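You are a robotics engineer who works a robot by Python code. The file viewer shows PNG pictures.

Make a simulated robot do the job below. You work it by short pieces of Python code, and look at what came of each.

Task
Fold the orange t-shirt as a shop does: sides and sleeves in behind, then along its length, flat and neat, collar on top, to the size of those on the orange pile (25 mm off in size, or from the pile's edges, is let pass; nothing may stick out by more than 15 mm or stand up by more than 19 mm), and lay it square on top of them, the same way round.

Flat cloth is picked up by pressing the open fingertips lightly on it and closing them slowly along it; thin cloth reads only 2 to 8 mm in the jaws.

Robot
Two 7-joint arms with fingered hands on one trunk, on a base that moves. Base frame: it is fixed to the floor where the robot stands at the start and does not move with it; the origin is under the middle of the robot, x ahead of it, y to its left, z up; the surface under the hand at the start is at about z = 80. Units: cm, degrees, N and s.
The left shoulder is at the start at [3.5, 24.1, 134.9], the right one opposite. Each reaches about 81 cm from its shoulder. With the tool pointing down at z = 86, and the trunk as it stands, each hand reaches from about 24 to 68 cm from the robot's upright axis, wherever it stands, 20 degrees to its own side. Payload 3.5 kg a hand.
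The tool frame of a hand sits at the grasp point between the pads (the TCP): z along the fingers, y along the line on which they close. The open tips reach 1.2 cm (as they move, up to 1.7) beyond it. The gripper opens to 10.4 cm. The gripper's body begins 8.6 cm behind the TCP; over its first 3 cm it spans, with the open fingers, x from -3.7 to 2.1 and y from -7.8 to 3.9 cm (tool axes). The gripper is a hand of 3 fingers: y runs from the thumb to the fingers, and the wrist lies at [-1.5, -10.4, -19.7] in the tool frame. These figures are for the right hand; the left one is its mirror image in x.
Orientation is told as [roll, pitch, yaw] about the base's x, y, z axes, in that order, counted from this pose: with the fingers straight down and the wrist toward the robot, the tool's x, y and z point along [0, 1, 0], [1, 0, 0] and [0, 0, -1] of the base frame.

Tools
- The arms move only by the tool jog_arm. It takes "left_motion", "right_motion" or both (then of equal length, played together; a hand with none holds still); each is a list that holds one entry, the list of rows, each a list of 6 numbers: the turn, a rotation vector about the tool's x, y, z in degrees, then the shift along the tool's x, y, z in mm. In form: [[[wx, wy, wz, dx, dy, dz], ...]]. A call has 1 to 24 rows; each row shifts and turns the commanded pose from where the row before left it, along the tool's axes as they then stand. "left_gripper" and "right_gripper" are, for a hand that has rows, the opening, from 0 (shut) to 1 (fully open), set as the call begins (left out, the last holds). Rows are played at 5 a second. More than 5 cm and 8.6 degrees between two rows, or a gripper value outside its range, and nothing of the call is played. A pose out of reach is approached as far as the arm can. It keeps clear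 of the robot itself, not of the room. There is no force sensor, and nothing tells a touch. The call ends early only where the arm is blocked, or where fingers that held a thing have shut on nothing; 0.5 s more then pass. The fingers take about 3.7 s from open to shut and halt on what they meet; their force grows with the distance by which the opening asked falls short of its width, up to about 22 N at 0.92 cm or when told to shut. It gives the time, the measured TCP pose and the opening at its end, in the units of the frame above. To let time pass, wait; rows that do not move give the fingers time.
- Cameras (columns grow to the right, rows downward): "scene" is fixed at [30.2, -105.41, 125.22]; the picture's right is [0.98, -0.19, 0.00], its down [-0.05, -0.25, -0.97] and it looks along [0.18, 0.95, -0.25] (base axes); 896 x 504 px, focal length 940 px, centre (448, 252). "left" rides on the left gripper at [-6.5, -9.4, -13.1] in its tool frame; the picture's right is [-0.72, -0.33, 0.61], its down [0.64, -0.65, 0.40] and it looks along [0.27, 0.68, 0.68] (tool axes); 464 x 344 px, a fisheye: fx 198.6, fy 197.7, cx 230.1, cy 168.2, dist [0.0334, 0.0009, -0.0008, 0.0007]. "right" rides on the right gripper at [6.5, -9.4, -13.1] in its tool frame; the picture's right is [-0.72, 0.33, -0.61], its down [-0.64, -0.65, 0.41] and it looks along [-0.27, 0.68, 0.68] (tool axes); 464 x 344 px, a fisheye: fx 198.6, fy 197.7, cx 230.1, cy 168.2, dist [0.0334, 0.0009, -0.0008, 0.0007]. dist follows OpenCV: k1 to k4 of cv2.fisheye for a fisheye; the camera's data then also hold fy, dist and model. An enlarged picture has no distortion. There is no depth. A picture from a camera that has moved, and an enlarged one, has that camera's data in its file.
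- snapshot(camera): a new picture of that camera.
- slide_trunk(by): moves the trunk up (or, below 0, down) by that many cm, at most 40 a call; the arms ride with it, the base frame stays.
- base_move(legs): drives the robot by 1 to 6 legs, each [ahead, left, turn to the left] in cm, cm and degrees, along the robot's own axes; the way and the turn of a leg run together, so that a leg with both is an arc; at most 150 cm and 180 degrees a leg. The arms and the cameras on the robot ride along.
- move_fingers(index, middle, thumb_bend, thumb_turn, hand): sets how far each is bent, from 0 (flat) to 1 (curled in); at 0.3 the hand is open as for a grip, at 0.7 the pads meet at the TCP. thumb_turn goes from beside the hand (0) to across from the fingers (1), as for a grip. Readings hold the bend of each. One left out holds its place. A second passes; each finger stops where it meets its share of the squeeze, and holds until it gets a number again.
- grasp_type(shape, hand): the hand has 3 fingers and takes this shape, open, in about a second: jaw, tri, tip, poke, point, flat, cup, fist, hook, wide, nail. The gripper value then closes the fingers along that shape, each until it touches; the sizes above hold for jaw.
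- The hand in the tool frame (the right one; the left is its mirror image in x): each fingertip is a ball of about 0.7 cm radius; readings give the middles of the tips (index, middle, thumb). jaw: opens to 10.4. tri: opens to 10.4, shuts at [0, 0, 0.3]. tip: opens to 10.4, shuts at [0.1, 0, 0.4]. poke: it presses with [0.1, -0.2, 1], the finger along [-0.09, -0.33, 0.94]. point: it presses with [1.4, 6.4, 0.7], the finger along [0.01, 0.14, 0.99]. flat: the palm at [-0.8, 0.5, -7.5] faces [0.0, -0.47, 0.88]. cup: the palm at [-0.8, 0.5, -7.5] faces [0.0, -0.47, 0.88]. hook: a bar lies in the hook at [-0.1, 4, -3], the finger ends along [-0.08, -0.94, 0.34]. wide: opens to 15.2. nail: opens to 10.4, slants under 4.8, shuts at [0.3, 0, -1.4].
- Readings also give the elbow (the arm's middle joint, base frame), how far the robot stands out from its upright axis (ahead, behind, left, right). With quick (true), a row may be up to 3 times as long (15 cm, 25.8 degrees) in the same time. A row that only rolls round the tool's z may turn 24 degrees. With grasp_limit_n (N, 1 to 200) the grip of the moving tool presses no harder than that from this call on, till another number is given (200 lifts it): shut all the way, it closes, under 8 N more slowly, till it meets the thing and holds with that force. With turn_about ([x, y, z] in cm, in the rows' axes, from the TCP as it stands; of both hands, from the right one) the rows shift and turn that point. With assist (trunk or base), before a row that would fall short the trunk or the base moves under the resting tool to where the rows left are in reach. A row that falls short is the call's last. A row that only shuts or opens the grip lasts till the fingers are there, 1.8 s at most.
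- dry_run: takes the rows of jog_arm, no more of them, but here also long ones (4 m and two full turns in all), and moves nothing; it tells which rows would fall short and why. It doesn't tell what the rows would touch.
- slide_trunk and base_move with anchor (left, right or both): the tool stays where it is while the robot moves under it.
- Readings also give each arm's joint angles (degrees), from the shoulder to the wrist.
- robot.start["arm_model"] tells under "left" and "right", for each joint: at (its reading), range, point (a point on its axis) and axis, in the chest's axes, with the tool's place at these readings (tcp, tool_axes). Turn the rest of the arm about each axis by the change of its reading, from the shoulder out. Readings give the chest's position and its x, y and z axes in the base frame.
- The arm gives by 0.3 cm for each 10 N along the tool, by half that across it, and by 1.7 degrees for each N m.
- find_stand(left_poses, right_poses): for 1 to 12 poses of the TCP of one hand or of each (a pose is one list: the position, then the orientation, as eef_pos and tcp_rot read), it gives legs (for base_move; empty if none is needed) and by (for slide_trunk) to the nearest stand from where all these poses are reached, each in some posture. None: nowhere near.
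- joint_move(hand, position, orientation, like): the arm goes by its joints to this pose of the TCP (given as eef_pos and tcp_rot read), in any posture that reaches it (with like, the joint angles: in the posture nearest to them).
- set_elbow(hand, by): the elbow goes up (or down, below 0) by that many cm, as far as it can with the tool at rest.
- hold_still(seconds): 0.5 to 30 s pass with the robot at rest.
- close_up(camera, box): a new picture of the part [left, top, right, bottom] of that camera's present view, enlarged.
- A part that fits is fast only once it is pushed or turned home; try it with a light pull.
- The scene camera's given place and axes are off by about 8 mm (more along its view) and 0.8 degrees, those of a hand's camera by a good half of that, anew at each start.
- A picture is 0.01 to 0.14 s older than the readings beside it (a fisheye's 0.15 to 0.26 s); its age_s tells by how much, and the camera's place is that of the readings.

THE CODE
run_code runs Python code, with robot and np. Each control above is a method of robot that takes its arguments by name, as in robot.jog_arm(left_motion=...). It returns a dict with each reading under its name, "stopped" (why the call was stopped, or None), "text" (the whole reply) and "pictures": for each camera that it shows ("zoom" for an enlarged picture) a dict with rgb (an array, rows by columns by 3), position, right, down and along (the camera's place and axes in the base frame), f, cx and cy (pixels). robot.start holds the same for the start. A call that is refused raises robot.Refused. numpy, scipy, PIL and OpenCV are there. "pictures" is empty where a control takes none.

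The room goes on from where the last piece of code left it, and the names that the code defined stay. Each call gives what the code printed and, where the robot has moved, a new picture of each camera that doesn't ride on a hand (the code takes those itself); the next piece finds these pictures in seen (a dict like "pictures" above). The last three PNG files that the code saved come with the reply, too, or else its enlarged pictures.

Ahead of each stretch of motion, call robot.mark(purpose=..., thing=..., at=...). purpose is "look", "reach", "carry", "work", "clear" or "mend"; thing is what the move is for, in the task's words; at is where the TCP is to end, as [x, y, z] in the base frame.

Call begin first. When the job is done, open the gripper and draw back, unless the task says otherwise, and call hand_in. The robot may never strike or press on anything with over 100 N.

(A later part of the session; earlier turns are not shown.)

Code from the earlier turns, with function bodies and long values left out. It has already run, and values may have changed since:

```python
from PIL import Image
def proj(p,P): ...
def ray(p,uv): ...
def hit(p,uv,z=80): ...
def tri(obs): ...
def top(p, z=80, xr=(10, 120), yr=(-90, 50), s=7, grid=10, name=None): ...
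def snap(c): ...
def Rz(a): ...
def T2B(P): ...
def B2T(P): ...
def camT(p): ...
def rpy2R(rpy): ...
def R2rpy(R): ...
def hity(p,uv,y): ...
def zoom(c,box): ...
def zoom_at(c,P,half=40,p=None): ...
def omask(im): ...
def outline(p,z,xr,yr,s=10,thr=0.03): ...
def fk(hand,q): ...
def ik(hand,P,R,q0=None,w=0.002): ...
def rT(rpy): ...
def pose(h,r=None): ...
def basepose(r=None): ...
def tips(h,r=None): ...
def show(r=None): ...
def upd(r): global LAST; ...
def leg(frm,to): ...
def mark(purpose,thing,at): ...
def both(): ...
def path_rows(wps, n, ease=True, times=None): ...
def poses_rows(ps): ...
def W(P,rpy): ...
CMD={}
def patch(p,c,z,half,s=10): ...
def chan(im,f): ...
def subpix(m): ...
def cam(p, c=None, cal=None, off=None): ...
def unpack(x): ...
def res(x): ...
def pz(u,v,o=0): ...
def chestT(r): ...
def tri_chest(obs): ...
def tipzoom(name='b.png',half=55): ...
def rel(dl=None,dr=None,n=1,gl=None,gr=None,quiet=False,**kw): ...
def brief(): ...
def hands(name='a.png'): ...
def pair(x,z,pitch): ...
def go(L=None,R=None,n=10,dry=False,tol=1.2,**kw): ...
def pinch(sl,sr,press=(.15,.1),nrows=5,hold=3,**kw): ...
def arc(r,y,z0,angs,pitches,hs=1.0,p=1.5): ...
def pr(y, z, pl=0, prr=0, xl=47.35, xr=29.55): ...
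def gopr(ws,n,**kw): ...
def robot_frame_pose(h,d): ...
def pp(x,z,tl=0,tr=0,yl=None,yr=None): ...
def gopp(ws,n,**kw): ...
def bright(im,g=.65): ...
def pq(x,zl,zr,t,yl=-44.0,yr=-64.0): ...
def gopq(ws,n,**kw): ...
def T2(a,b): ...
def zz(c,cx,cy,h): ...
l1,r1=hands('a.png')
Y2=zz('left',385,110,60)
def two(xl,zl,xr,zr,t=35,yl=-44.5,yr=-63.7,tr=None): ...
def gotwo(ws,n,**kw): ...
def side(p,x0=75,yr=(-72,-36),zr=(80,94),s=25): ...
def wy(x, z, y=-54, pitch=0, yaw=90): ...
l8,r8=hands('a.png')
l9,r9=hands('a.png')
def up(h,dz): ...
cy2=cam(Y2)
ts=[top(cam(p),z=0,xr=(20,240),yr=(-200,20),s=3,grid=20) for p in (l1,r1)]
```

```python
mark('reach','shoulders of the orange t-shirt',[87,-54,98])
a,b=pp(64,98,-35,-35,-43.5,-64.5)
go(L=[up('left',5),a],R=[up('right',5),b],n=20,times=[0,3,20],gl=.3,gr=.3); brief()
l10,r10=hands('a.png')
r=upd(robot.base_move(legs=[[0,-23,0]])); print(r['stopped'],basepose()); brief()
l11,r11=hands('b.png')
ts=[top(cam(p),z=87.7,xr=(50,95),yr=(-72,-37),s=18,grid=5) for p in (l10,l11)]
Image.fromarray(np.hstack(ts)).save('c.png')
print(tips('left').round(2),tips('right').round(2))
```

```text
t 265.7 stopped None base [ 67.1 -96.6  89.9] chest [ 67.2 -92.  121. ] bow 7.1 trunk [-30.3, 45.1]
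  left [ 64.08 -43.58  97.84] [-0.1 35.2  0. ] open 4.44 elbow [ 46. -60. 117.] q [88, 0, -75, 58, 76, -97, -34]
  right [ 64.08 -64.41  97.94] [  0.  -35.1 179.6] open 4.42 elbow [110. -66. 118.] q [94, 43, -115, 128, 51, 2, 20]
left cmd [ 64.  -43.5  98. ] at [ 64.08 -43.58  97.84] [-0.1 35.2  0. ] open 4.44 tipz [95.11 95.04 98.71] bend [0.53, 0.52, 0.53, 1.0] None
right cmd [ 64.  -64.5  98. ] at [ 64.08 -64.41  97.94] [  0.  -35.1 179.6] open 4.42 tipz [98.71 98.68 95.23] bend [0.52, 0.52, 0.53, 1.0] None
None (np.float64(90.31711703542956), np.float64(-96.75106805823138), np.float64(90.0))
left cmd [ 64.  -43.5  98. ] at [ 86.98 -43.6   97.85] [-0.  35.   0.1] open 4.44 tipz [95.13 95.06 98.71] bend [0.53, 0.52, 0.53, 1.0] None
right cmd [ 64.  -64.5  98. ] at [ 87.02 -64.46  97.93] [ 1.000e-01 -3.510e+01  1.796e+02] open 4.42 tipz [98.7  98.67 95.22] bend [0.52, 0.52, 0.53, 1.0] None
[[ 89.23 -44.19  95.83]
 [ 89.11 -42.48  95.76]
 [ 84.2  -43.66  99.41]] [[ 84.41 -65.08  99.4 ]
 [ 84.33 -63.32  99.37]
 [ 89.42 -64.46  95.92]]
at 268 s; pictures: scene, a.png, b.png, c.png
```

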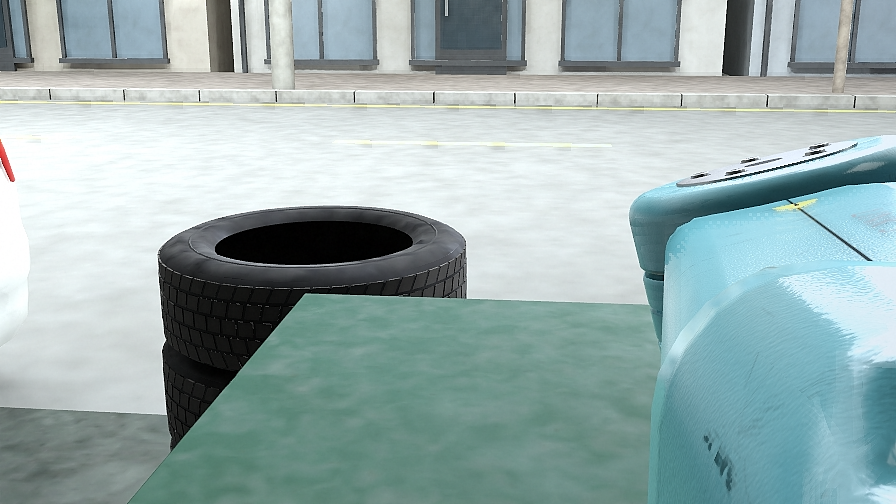

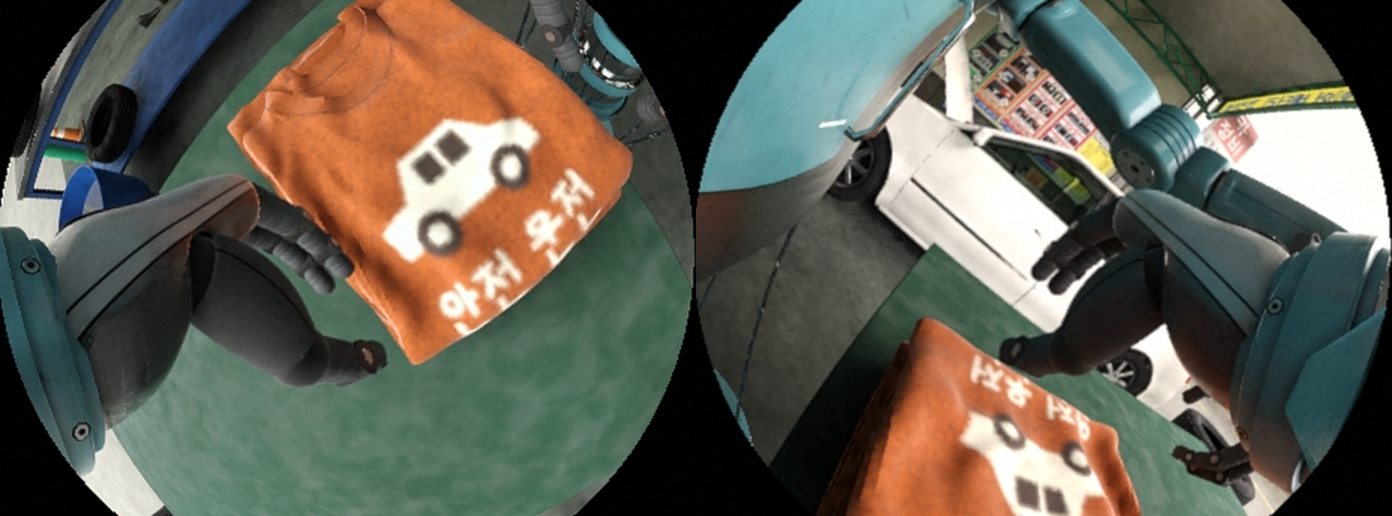

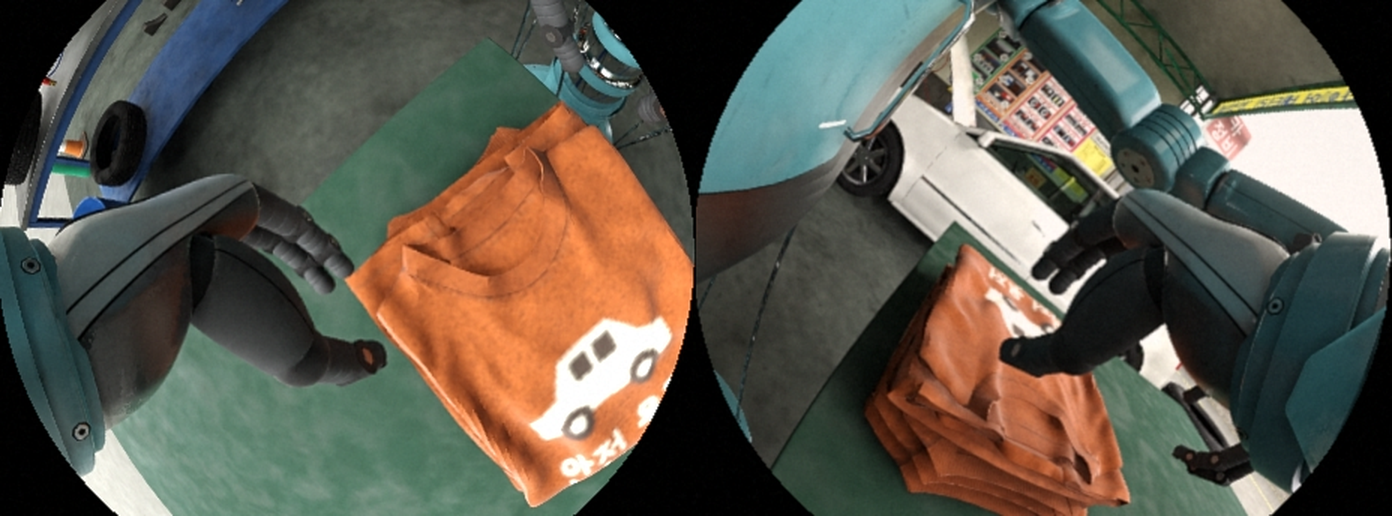

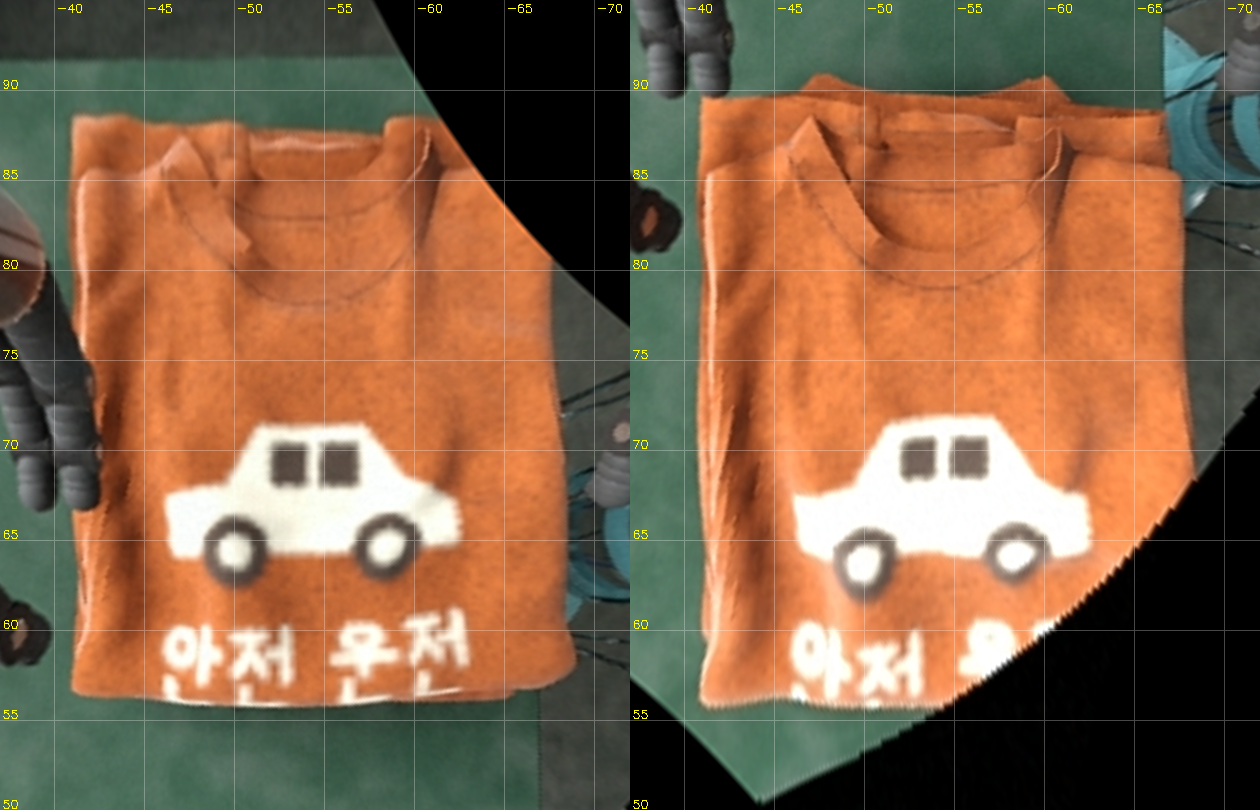

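```python
A1=zz('left',262,185,40); A2=zz('left',365,100,40); A3=zz('right',165,255,40); A4=zz('right',255,310,35); A5=zz('right',205,280,75); A6=zz('left',320,150,60)
Image.fromarray(np.hstack([A1['rgb'],A2['rgb'],A6['rgb']])).save('a.png')
Image.fromarray(np.hstack([bright(A3['rgb']),bright(A4['rgb']),bright(A5['rgb'])])).save('b.png')
```

```text
Traceback (most recent call last):
  File "code103", line 1, in <module>
    A1=zz('left',262,185,40); A2=zz('left',365,100,40); A3=zz('right',165,255,40); A4=zz('right',255,310,35); A5=zz('right',205,280,75); A6=zz('left',320,150,60)
                                                                                      ~~^^^^^^^^^^^^^^^^^^^^
  File "code83", line 2, in zz
    z=zoom(c,[cx-h,cy-h,cx+h,cy+h]); z['hand']=c; return z
  File "code7", line 3, in zoom
    def zoom(c,box): return robot.close_up(camera=c,box=box)['pictures']['zoom']
                            ~~~~~~~~~~~~~~^^^^^^^^^^^^^^^^^^
Refused: 345 is not a number from 0 to 344
at 268 s; pictures: 688_zoom.png, 689_zoom.png, 690_zoom.png
```

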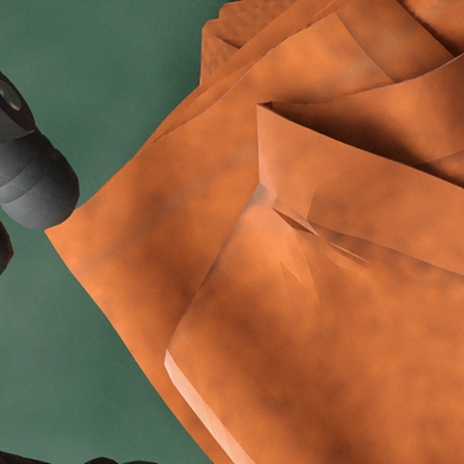

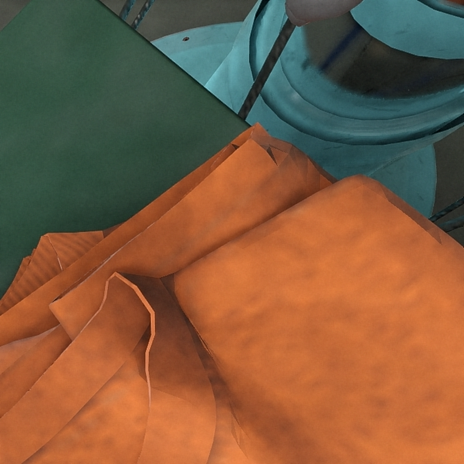

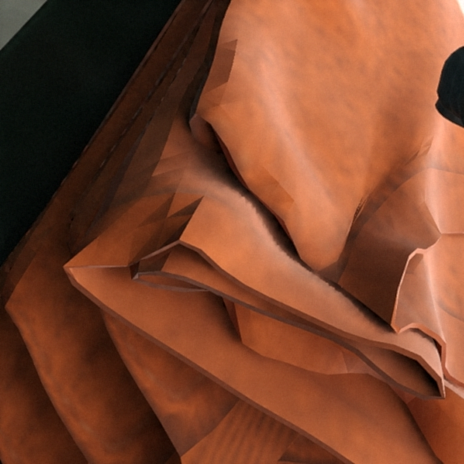

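```python
A4=zz('right',255,308,35); A5=zz('right',205,268,75)
Image.fromarray(np.hstack([bright(A3['rgb']),bright(A4['rgb']),bright(A5['rgb'])])).save('b.png')
a1,a2,a3,a4=[cam(z) for z in (A1,A2,A3,A4)]
for n,o in [('R hem',[(a2,(256,124)),(a3,(66,267))]),('R flap hem',[(a2,(252,138)),(a3,(182,240))]),('R flap inner',[(a2,(50,303)),(a3,(440,350))]),('R tip',[(a2,(115,272)),(a3,(395,328))]),('R shoulder',[(a2,(362,175)),(a3,(197,113))]),('R neck pt',[(a2,(168,278)),(a3,(325,275))])]:
    X,e=tri(o); print(n,X.round(2),np.round(e,2))
print(a1['position'],a3['position'])
```

```text
R hem [ 88.83 -67.52  86.54] [0.03 0.03]
R flap hem [ 88.45 -66.    88.26] [0.06 0.06]
R flap inner [ 88.2  -58.59  88.61] [0.4 0.4]
R tip [ 87.91 -60.32  88.65] [0.09 0.09]
R shoulder [ 85.27 -66.99  88.42] [0.05 0.05]
R neck pt [ 86.53 -61.85  87.5 ] [0.04 0.04]
[ 86.91992155 -49.99616698 113.0026345 ] [103.04884605 -71.21686393 103.60937738]
at 268 s; pictures: b.png
```

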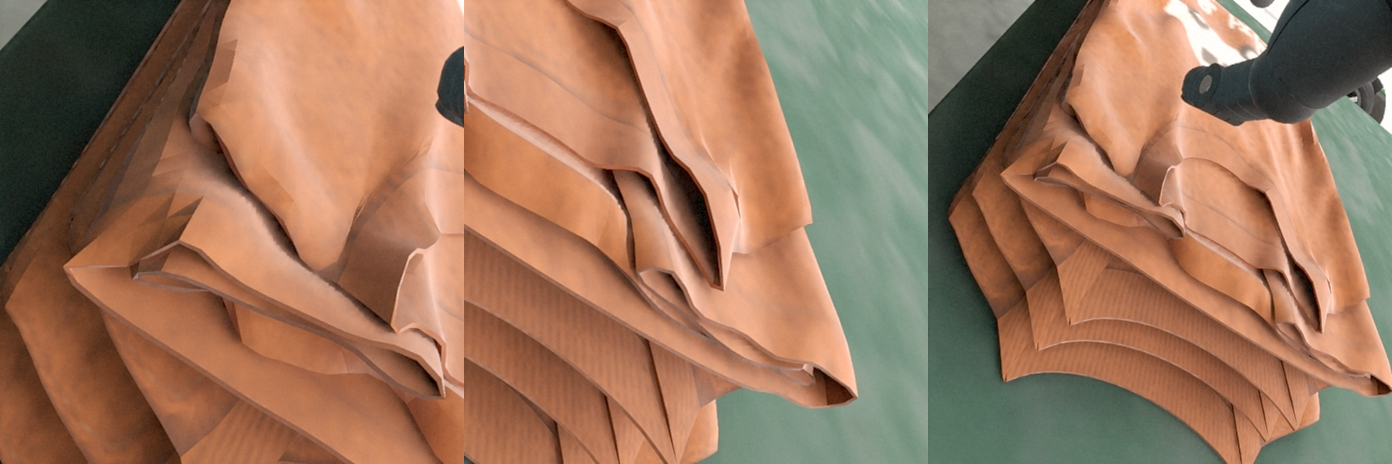

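```python
for n,o in [('L shoulder',[(a1,(167,355)),(a4,(346,222))]),('L hem',[(a1,(45,230)),(a4,(392,398))]),('L neck',[(a1,(262,195)),(a4,(276,250))]),('L tip',[(a1,(258,104)),(a4,(258,290))]),('L flap inner',[(a1,(338,12)),(a4,(178,272))])]:
    X,e=tri(o); print(n,X.round(2),np.round(e,2))
for x,z in ((85.2,88.7),(84,88),(88.5,90)):
    a,b=pp(x,z,-35,-35,-43.3,-64.6)
    d=robot.dry_run(left_motion=[path_rows([pose('left'),a],8)],right_motion=[path_rows([pose('right'),b],8)]); print(x,z,d['text'][:420].split('left fingertips')[0])
```

```text
L shoulder [ 85.45 -41.74  88.49] [0.09 0.09]
L hem [ 89.66 -40.93  87.54] [0.12 0.12]
L neck [ 87.06 -45.64  87.58] [0.23 0.23]
L tip [ 88.64 -47.    87.46] [0.09 0.09]
L flap inner [ 88.96 -49.85  86.77] [0.12 0.12]
85.2 88.7 every row is in reach

84 88 every row is in reach

88.5 90 every row is in reach
at 268 s; pictures: scene
```

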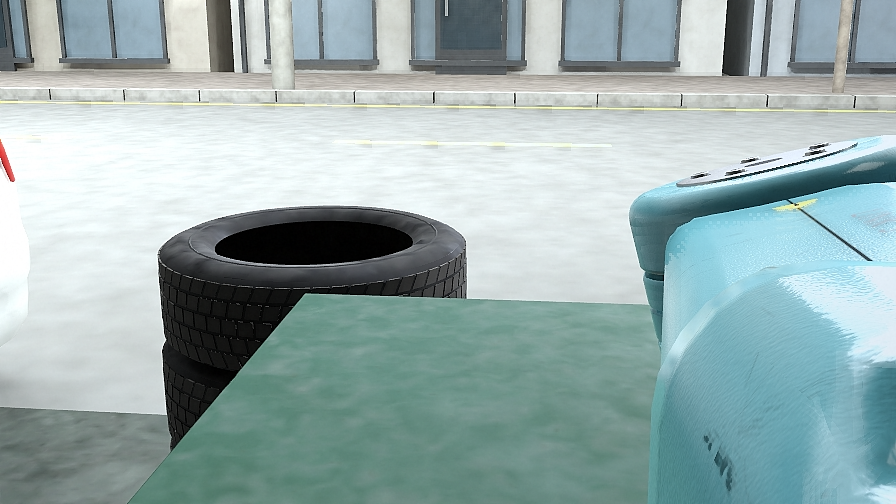

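```python
mark('reach','shoulders of the orange t-shirt',[85.3,-54,88.9])
gotwo([(85.6,92,85.3,92,-35,-43.6,-64.6),(85.5,88.95,85.15,88.85,-35,-43.6,-64.6)],9); brief()
print(tips('left').round(2),tips('right').round(2))
l12,r12=hands('a.png'); tipzoom('b.png',55)
```

```text
t 269.8 stopped None base [ 90.4 -96.8  90. ] chest [ 90.2 -92.1 121. ] bow 7.1 trunk [-30.4, 45.0]
  left [ 85.54 -43.62  89.03] [-0.  35.1  0.1] open 4.42 elbow [ 68. -61. 112.] q [80, 2, -78, 57, 70, -88, -37]
  right [ 85.25 -64.65  89.1 ] [-1.000e-01 -3.510e+01 -1.798e+02] open 4.34 elbow [130. -66. 111.] q [78, 37, -114, 116, 45, 5, 14]
left cmd [ 85.5  -43.6   88.95] at [ 85.54 -43.62  89.03] [-0.  35.1  0.1] open 4.42 tipz [86.28 86.42 89.89] bend [0.53, 0.53, 0.53, 1.0] None
right cmd [ 85.15 -64.6   88.85] at [ 85.25 -64.65  89.1 ] [-1.000e-01 -3.510e+01 -1.798e+02] open 4.34 tipz [89.87 89.84 86.55] bend [0.52, 0.52, 0.53, 1.0] None
[[ 87.68 -44.17  86.98]
 [ 87.7  -42.52  87.12]
 [ 82.77 -43.68  90.59]] [[ 82.65 -65.3   90.57]
 [ 82.55 -63.54  90.54]
 [ 87.44 -64.61  87.25]]
at 270 s; pictures: scene, a.png, b.png
```

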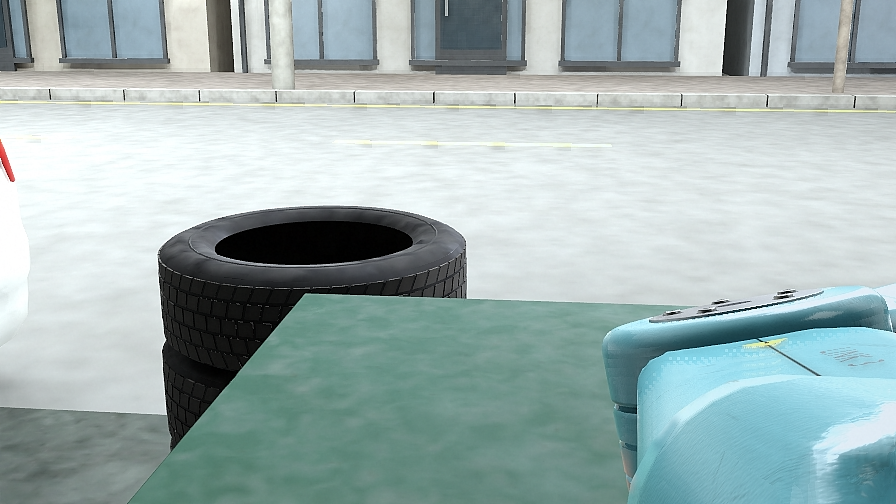

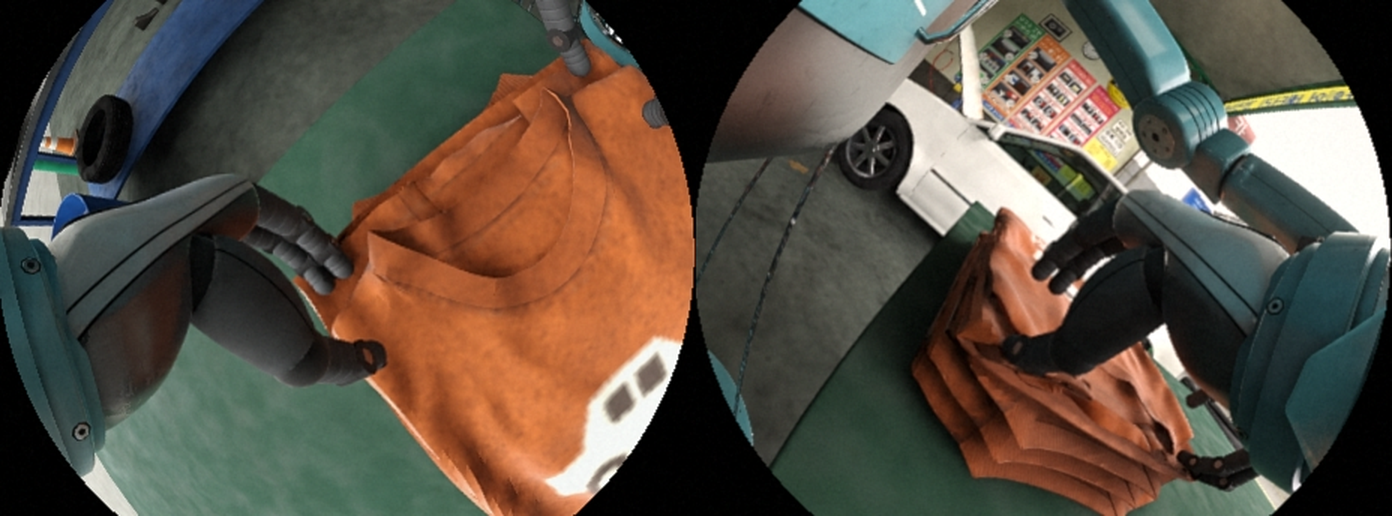

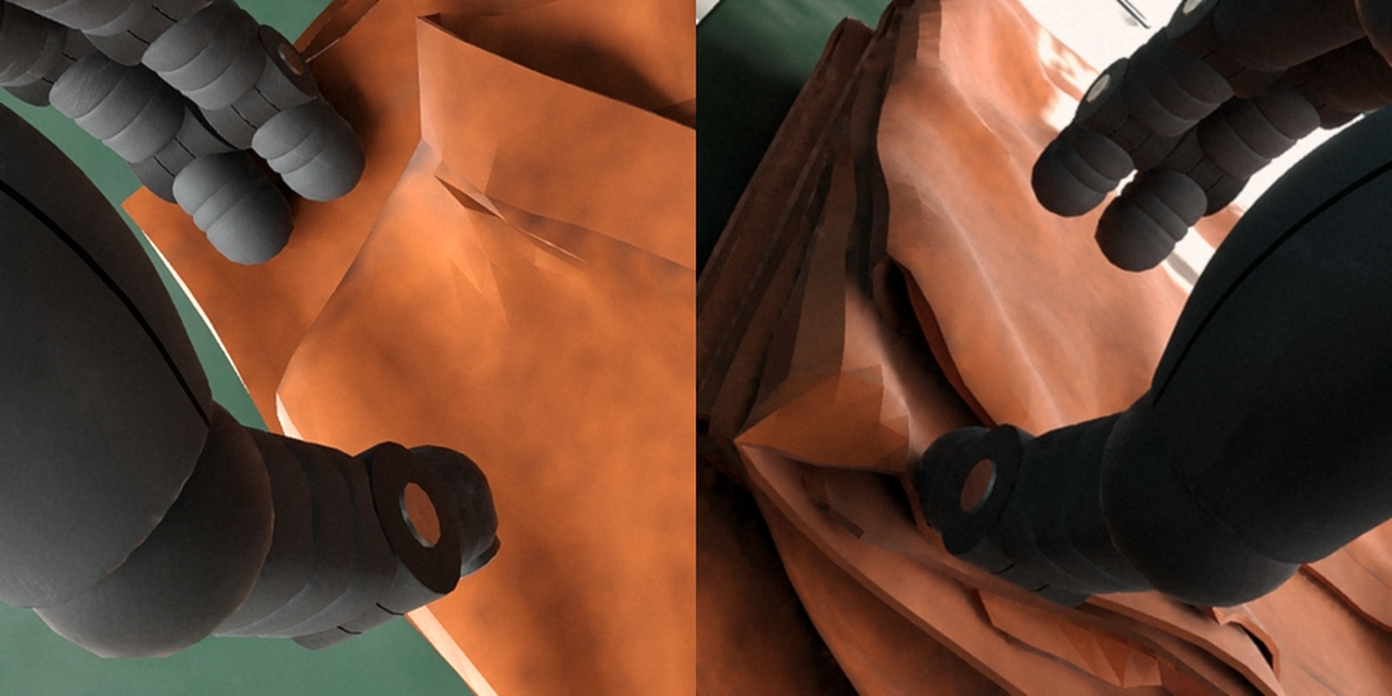

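```python
gotwo([(85.4,89.15,85.05,89.25,-35,-43.6,-64.6),(83.3,89.2,82.9,89.3,-35,-43.6,-64.6)],7,times=[0,1.5,7],ease=False,fromcmd=True); brief()
print(tips('left').round(2),tips('right').round(2))
l13,r13=hands('a.png'); tipzoom('b.png',55)
```

```text
t 272.7 stopped None base [ 90.4 -96.8  90. ] chest [ 90.2 -92.  121. ] bow 7.1 trunk [-30.4, 45.0]
  left [ 83.25 -43.58  89.17] [-0.  35.   0.1] open 4.56 elbow [ 65. -61. 112.] q [79, 7, -77, 62, 70, -89, -37]
  right [ 82.87 -64.59  89.31] [   0.   -35.1 -179.9] open 4.48 elbow [129. -66. 110.] q [76, 33, -110, 114, 45, 1, 14]
left cmd [ 83.3 -43.6  89.2] at [ 83.25 -43.58  89.17] [-0.  35.   0.1] open 4.56 tipz [86.44 86.39 90.03] bend [0.52, 0.52, 0.52, 1.0] None
right cmd [ 82.9 -64.6  89.3] at [ 82.87 -64.59  89.31] [   0.   -35.1 -179.9] open 4.48 tipz [90.08 90.05 86.6 ] bend [0.52, 0.52, 0.52, 1.0] None
[[ 85.49 -44.19  87.14]
 [ 85.49 -42.48  87.09]
 [ 80.47 -43.63  90.73]] [[ 80.27 -65.23  90.78]
 [ 80.18 -63.47  90.75]
 [ 85.27 -64.45  87.3 ]]
at 273 s; pictures: scene, a.png, b.png
```

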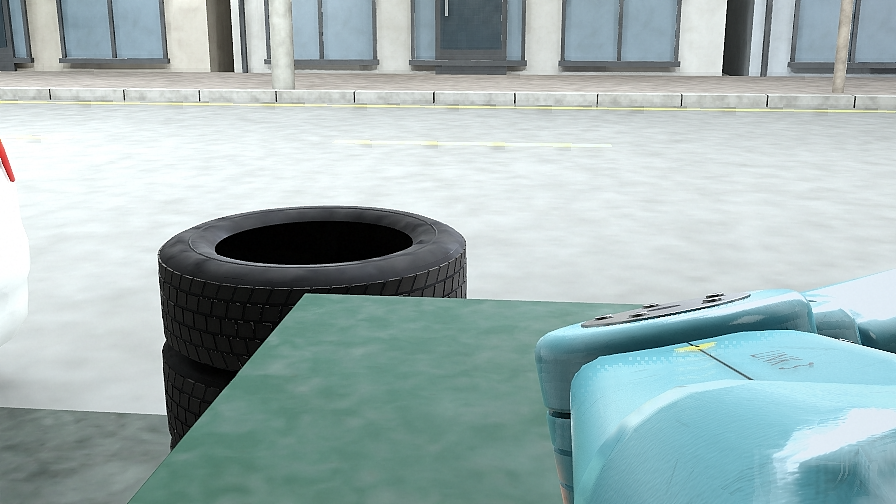

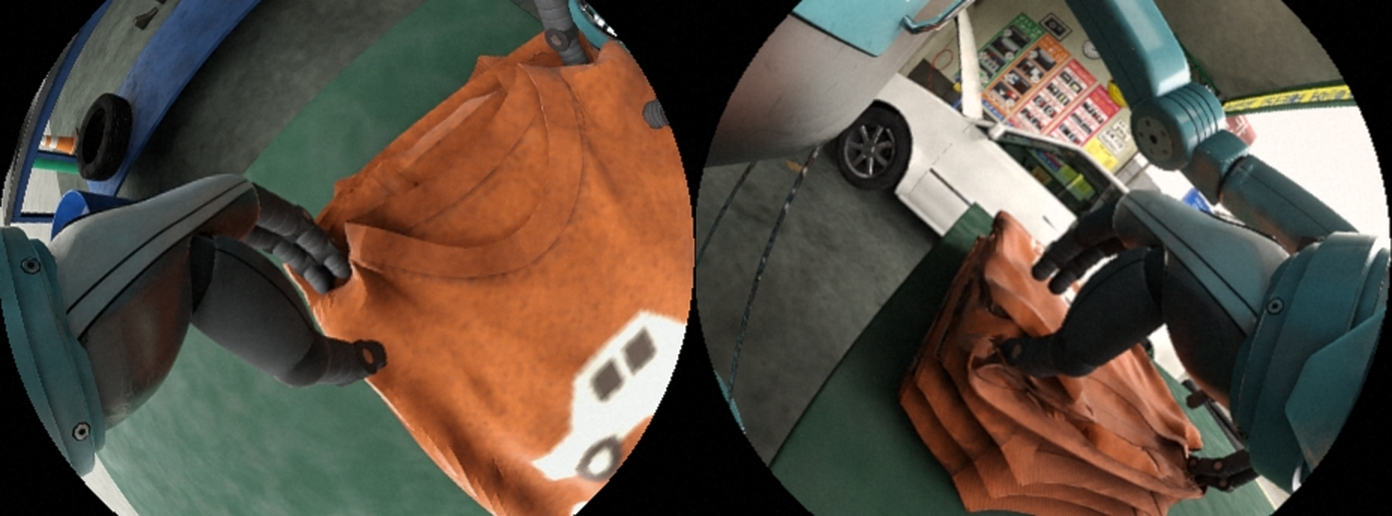

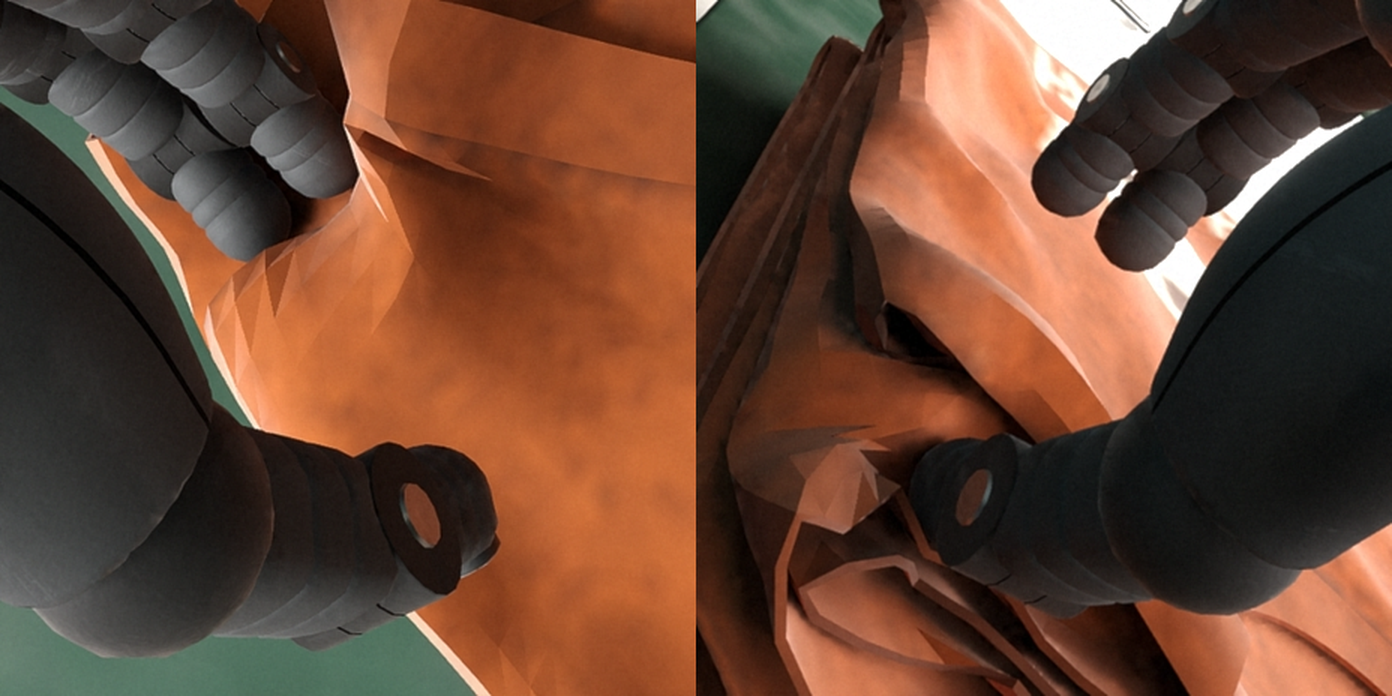

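```python
B1=zz('left',385,45,42); B2=zz('right',325,305,36); B3=zz('right',200,235,40)
Image.fromarray(np.hstack([B1['rgb'],bright(B2['rgb']),bright(B3['rgb'])])).save('a.png')
ts=[top(cam(p),z=87.7,xr=(70,95),yr=(-72,-37),s=19,grid=5) for p in (l12,l13)]
Image.fromarray(np.hstack(ts)).save('c.png')
```

```text
at 276 s; pictures: a.png, c.png
```

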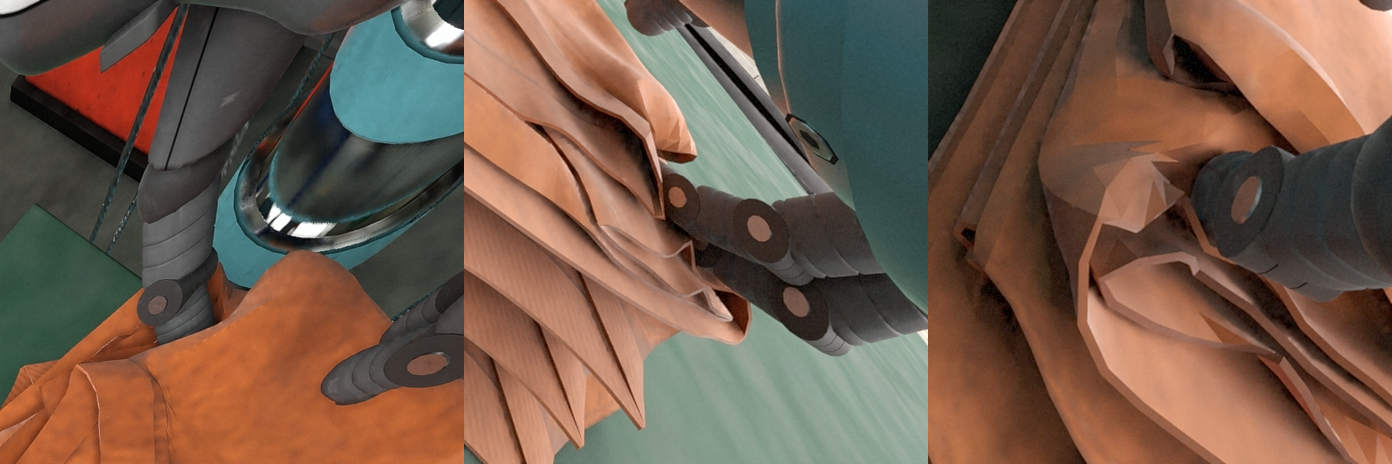

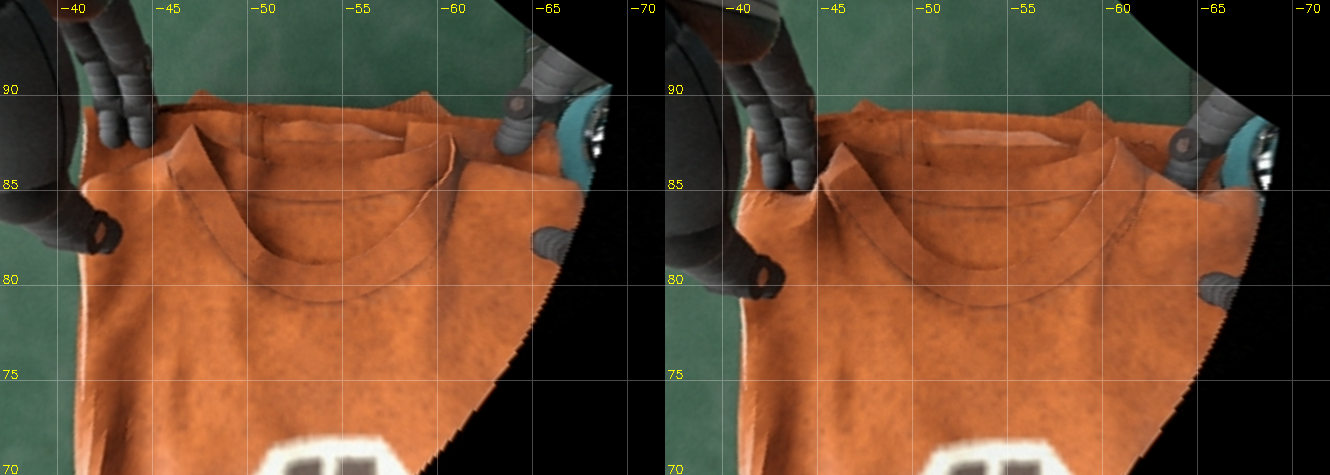

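```python
mark('work','shoulders of the orange t-shirt',[83.7,-54,88.3])
a={}
for h,dx,dz in (('left',0.9,-1.1),('right',0.35,-.85)):
    R=pose(h)[1]; rows=[]
    fx=np.diff([0,.1,.25,.45,.65,.85,1,1,1,1,1]); fz=np.diff([0,0.0,.1,.25,.4,.6,.8,.95,1,1,1])
    for u,w in zip(fx,fz): rows.append([0,0,0,*map(float,R.T@np.array([dx*u,0,dz*w])*10)])
    a[h+'_motion']=[rows]; a[h+'_gripper']=0.
    CMD[h]=(CMD[h][0]+[dx,0,dz],CMD[h][1])
upd(robot.jog_arm(**a,grasp_limit_n=10)); brief()
print(tips('left').round(2),tips('right').round(2))
l14,r14=hands('a.png'); tipzoom('b.png',55)
B1=zz('left',385,45,42); B2=zz('right',325,305,36); B3=zz('right',200,235,40)
Image.fromarray(np.hstack([B1['rgb'],bright(B2['rgb']),bright(B3['rgb'])])).save('c.png')
```

```text
left cmd [ 84.2 -43.6  88.1] at [ 84.11 -43.61  88.16] [-0.  35.   0.1] open 0.0 tipz [86.97 87.06 87.76] bend [0.7, 0.71, 0.7, 1.0] None
right cmd [ 83.25 -64.6   88.45] at [ 83.17 -64.61  88.5 ] [   0.   -35.1 -179.9] open 0.0 tipz [87.71 87.73 86.78] bend [0.69, 0.7, 0.7, 1.0] None
[[ 84.17 -44.22  87.67]
 [ 83.96 -42.41  87.76]
 [ 82.86 -43.56  88.46]] [[ 82.61 -65.3   88.41]
 [ 82.46 -63.55  88.43]
 [ 83.97 -64.63  87.48]]
at 280 s; pictures: scene, a.png, b.png, c.png
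```

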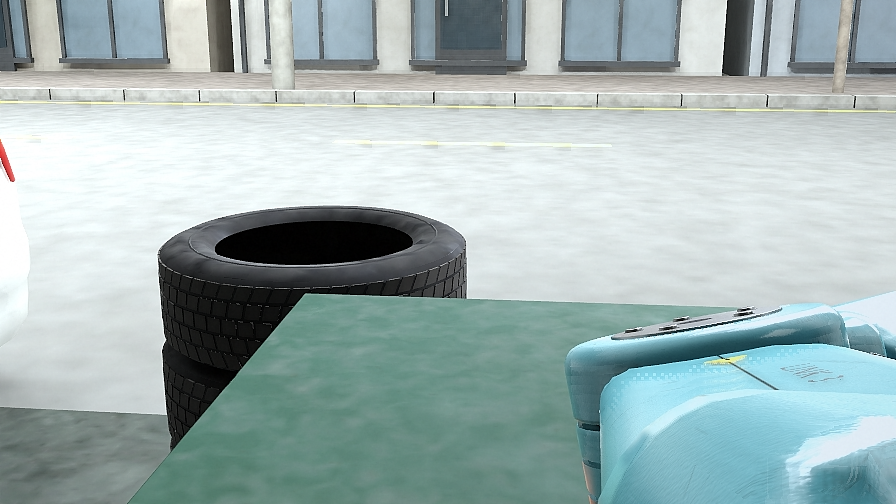

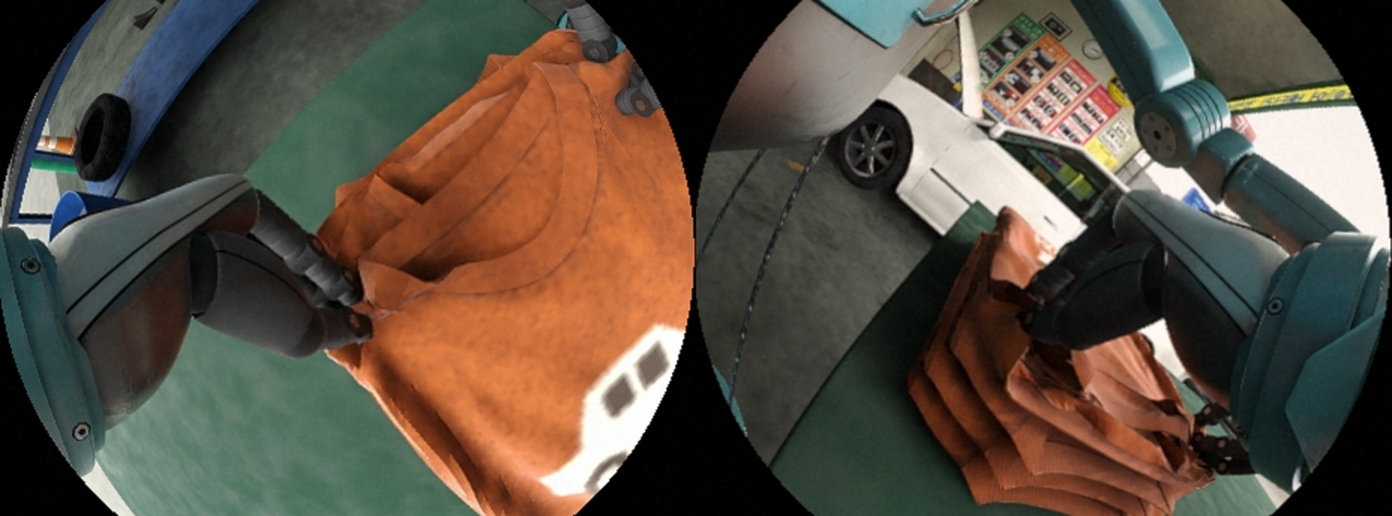

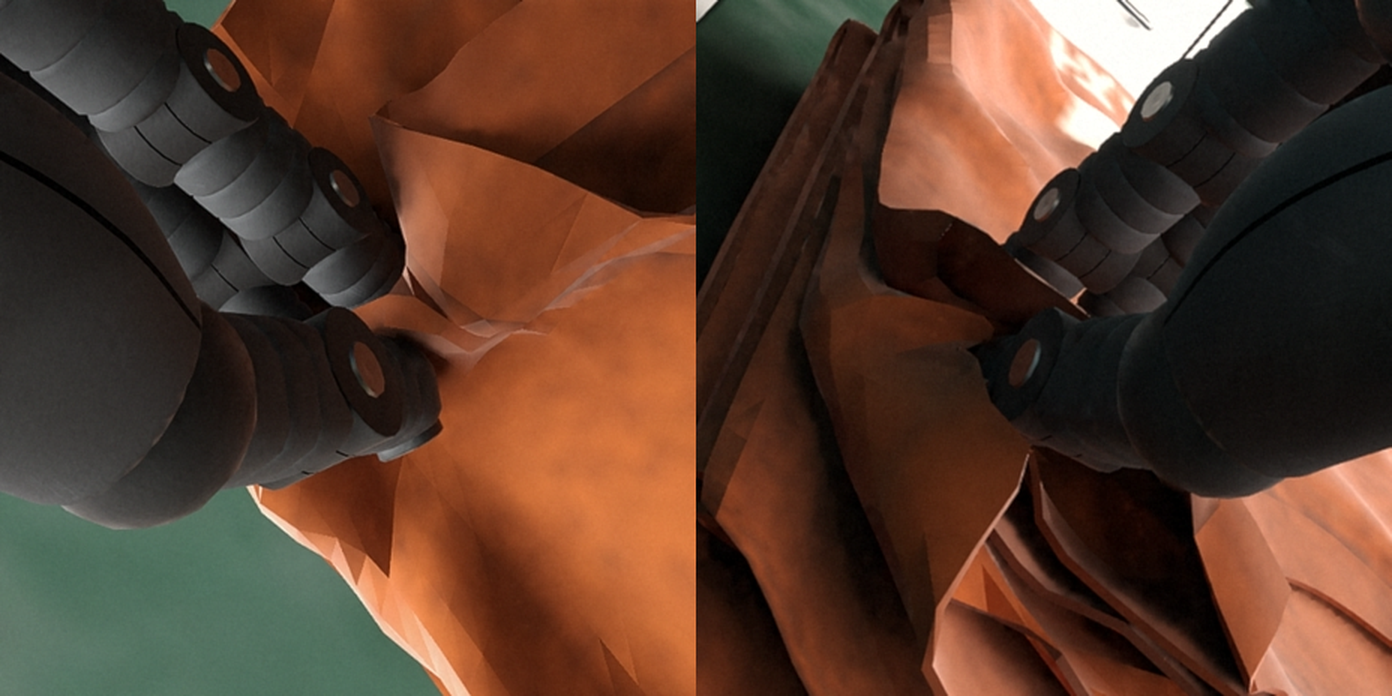

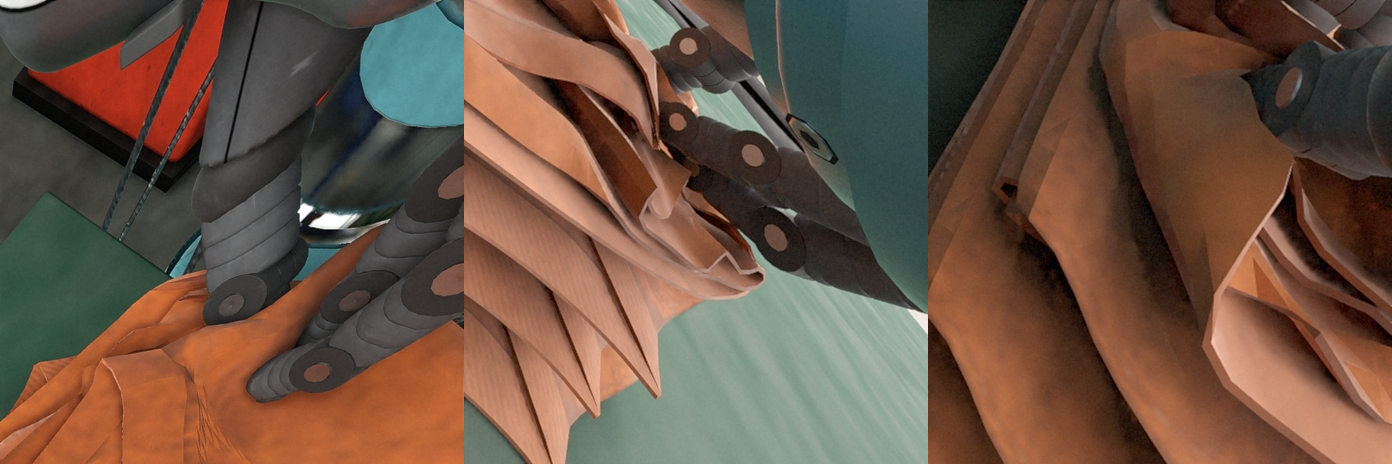

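```python
gotwo([(84.5,89.6,83.7,89.9,-35,-43.6,-64.6),(85.4,90.8,84.9,91.0,-35,-43.6,-64.6)],7,fromcmd=True); brief()
l15,r15=hands('a.png'); tipzoom('b.png',65)
B1=zz('left',380,60,45); B2=zz('right',310,305,38); B3=zz('right',215,265,60)
Image.fromarray(np.hstack([B1['rgb'],bright(B2['rgb']),bright(B3['rgb'])])).save('c.png')
```

```text
t 282.1 stopped None base [ 90.4 -96.8  90. ] chest [ 90.2 -92.  121. ] bow 7.1 trunk [-30.4, 45.0]
  left [ 85.35 -43.61  90.81] [-0.1 35.   0. ] open 0.0 elbow [ 67. -61. 113.] q [81, 3, -76, 59, 70, -91, -36]
  right [ 84.87 -64.62  91.02] [ 1.000e-01 -3.510e+01 -1.799e+02] open 0.0 elbow [130. -66. 112.] q [80, 37, -112, 118, 46, 3, 15]
left cmd [ 85.4 -43.6  90.8] at [ 85.35 -43.61  90.81] [-0.1 35.   0. ] open 0.0 tipz [89.62 89.71 90.5 ] bend [0.7, 0.71, 0.7, 1.0] None
right cmd [ 84.9 -64.6  91. ] at [ 84.87 -64.62  91.02] [ 1.000e-01 -3.510e+01 -1.799e+02] open 0.0 tipz [90.23 90.24 89.3 ] bend [0.69, 0.7, 0.7, 1.0] None
at 282 s; pictures: scene, a.png, b.png, c.png
```

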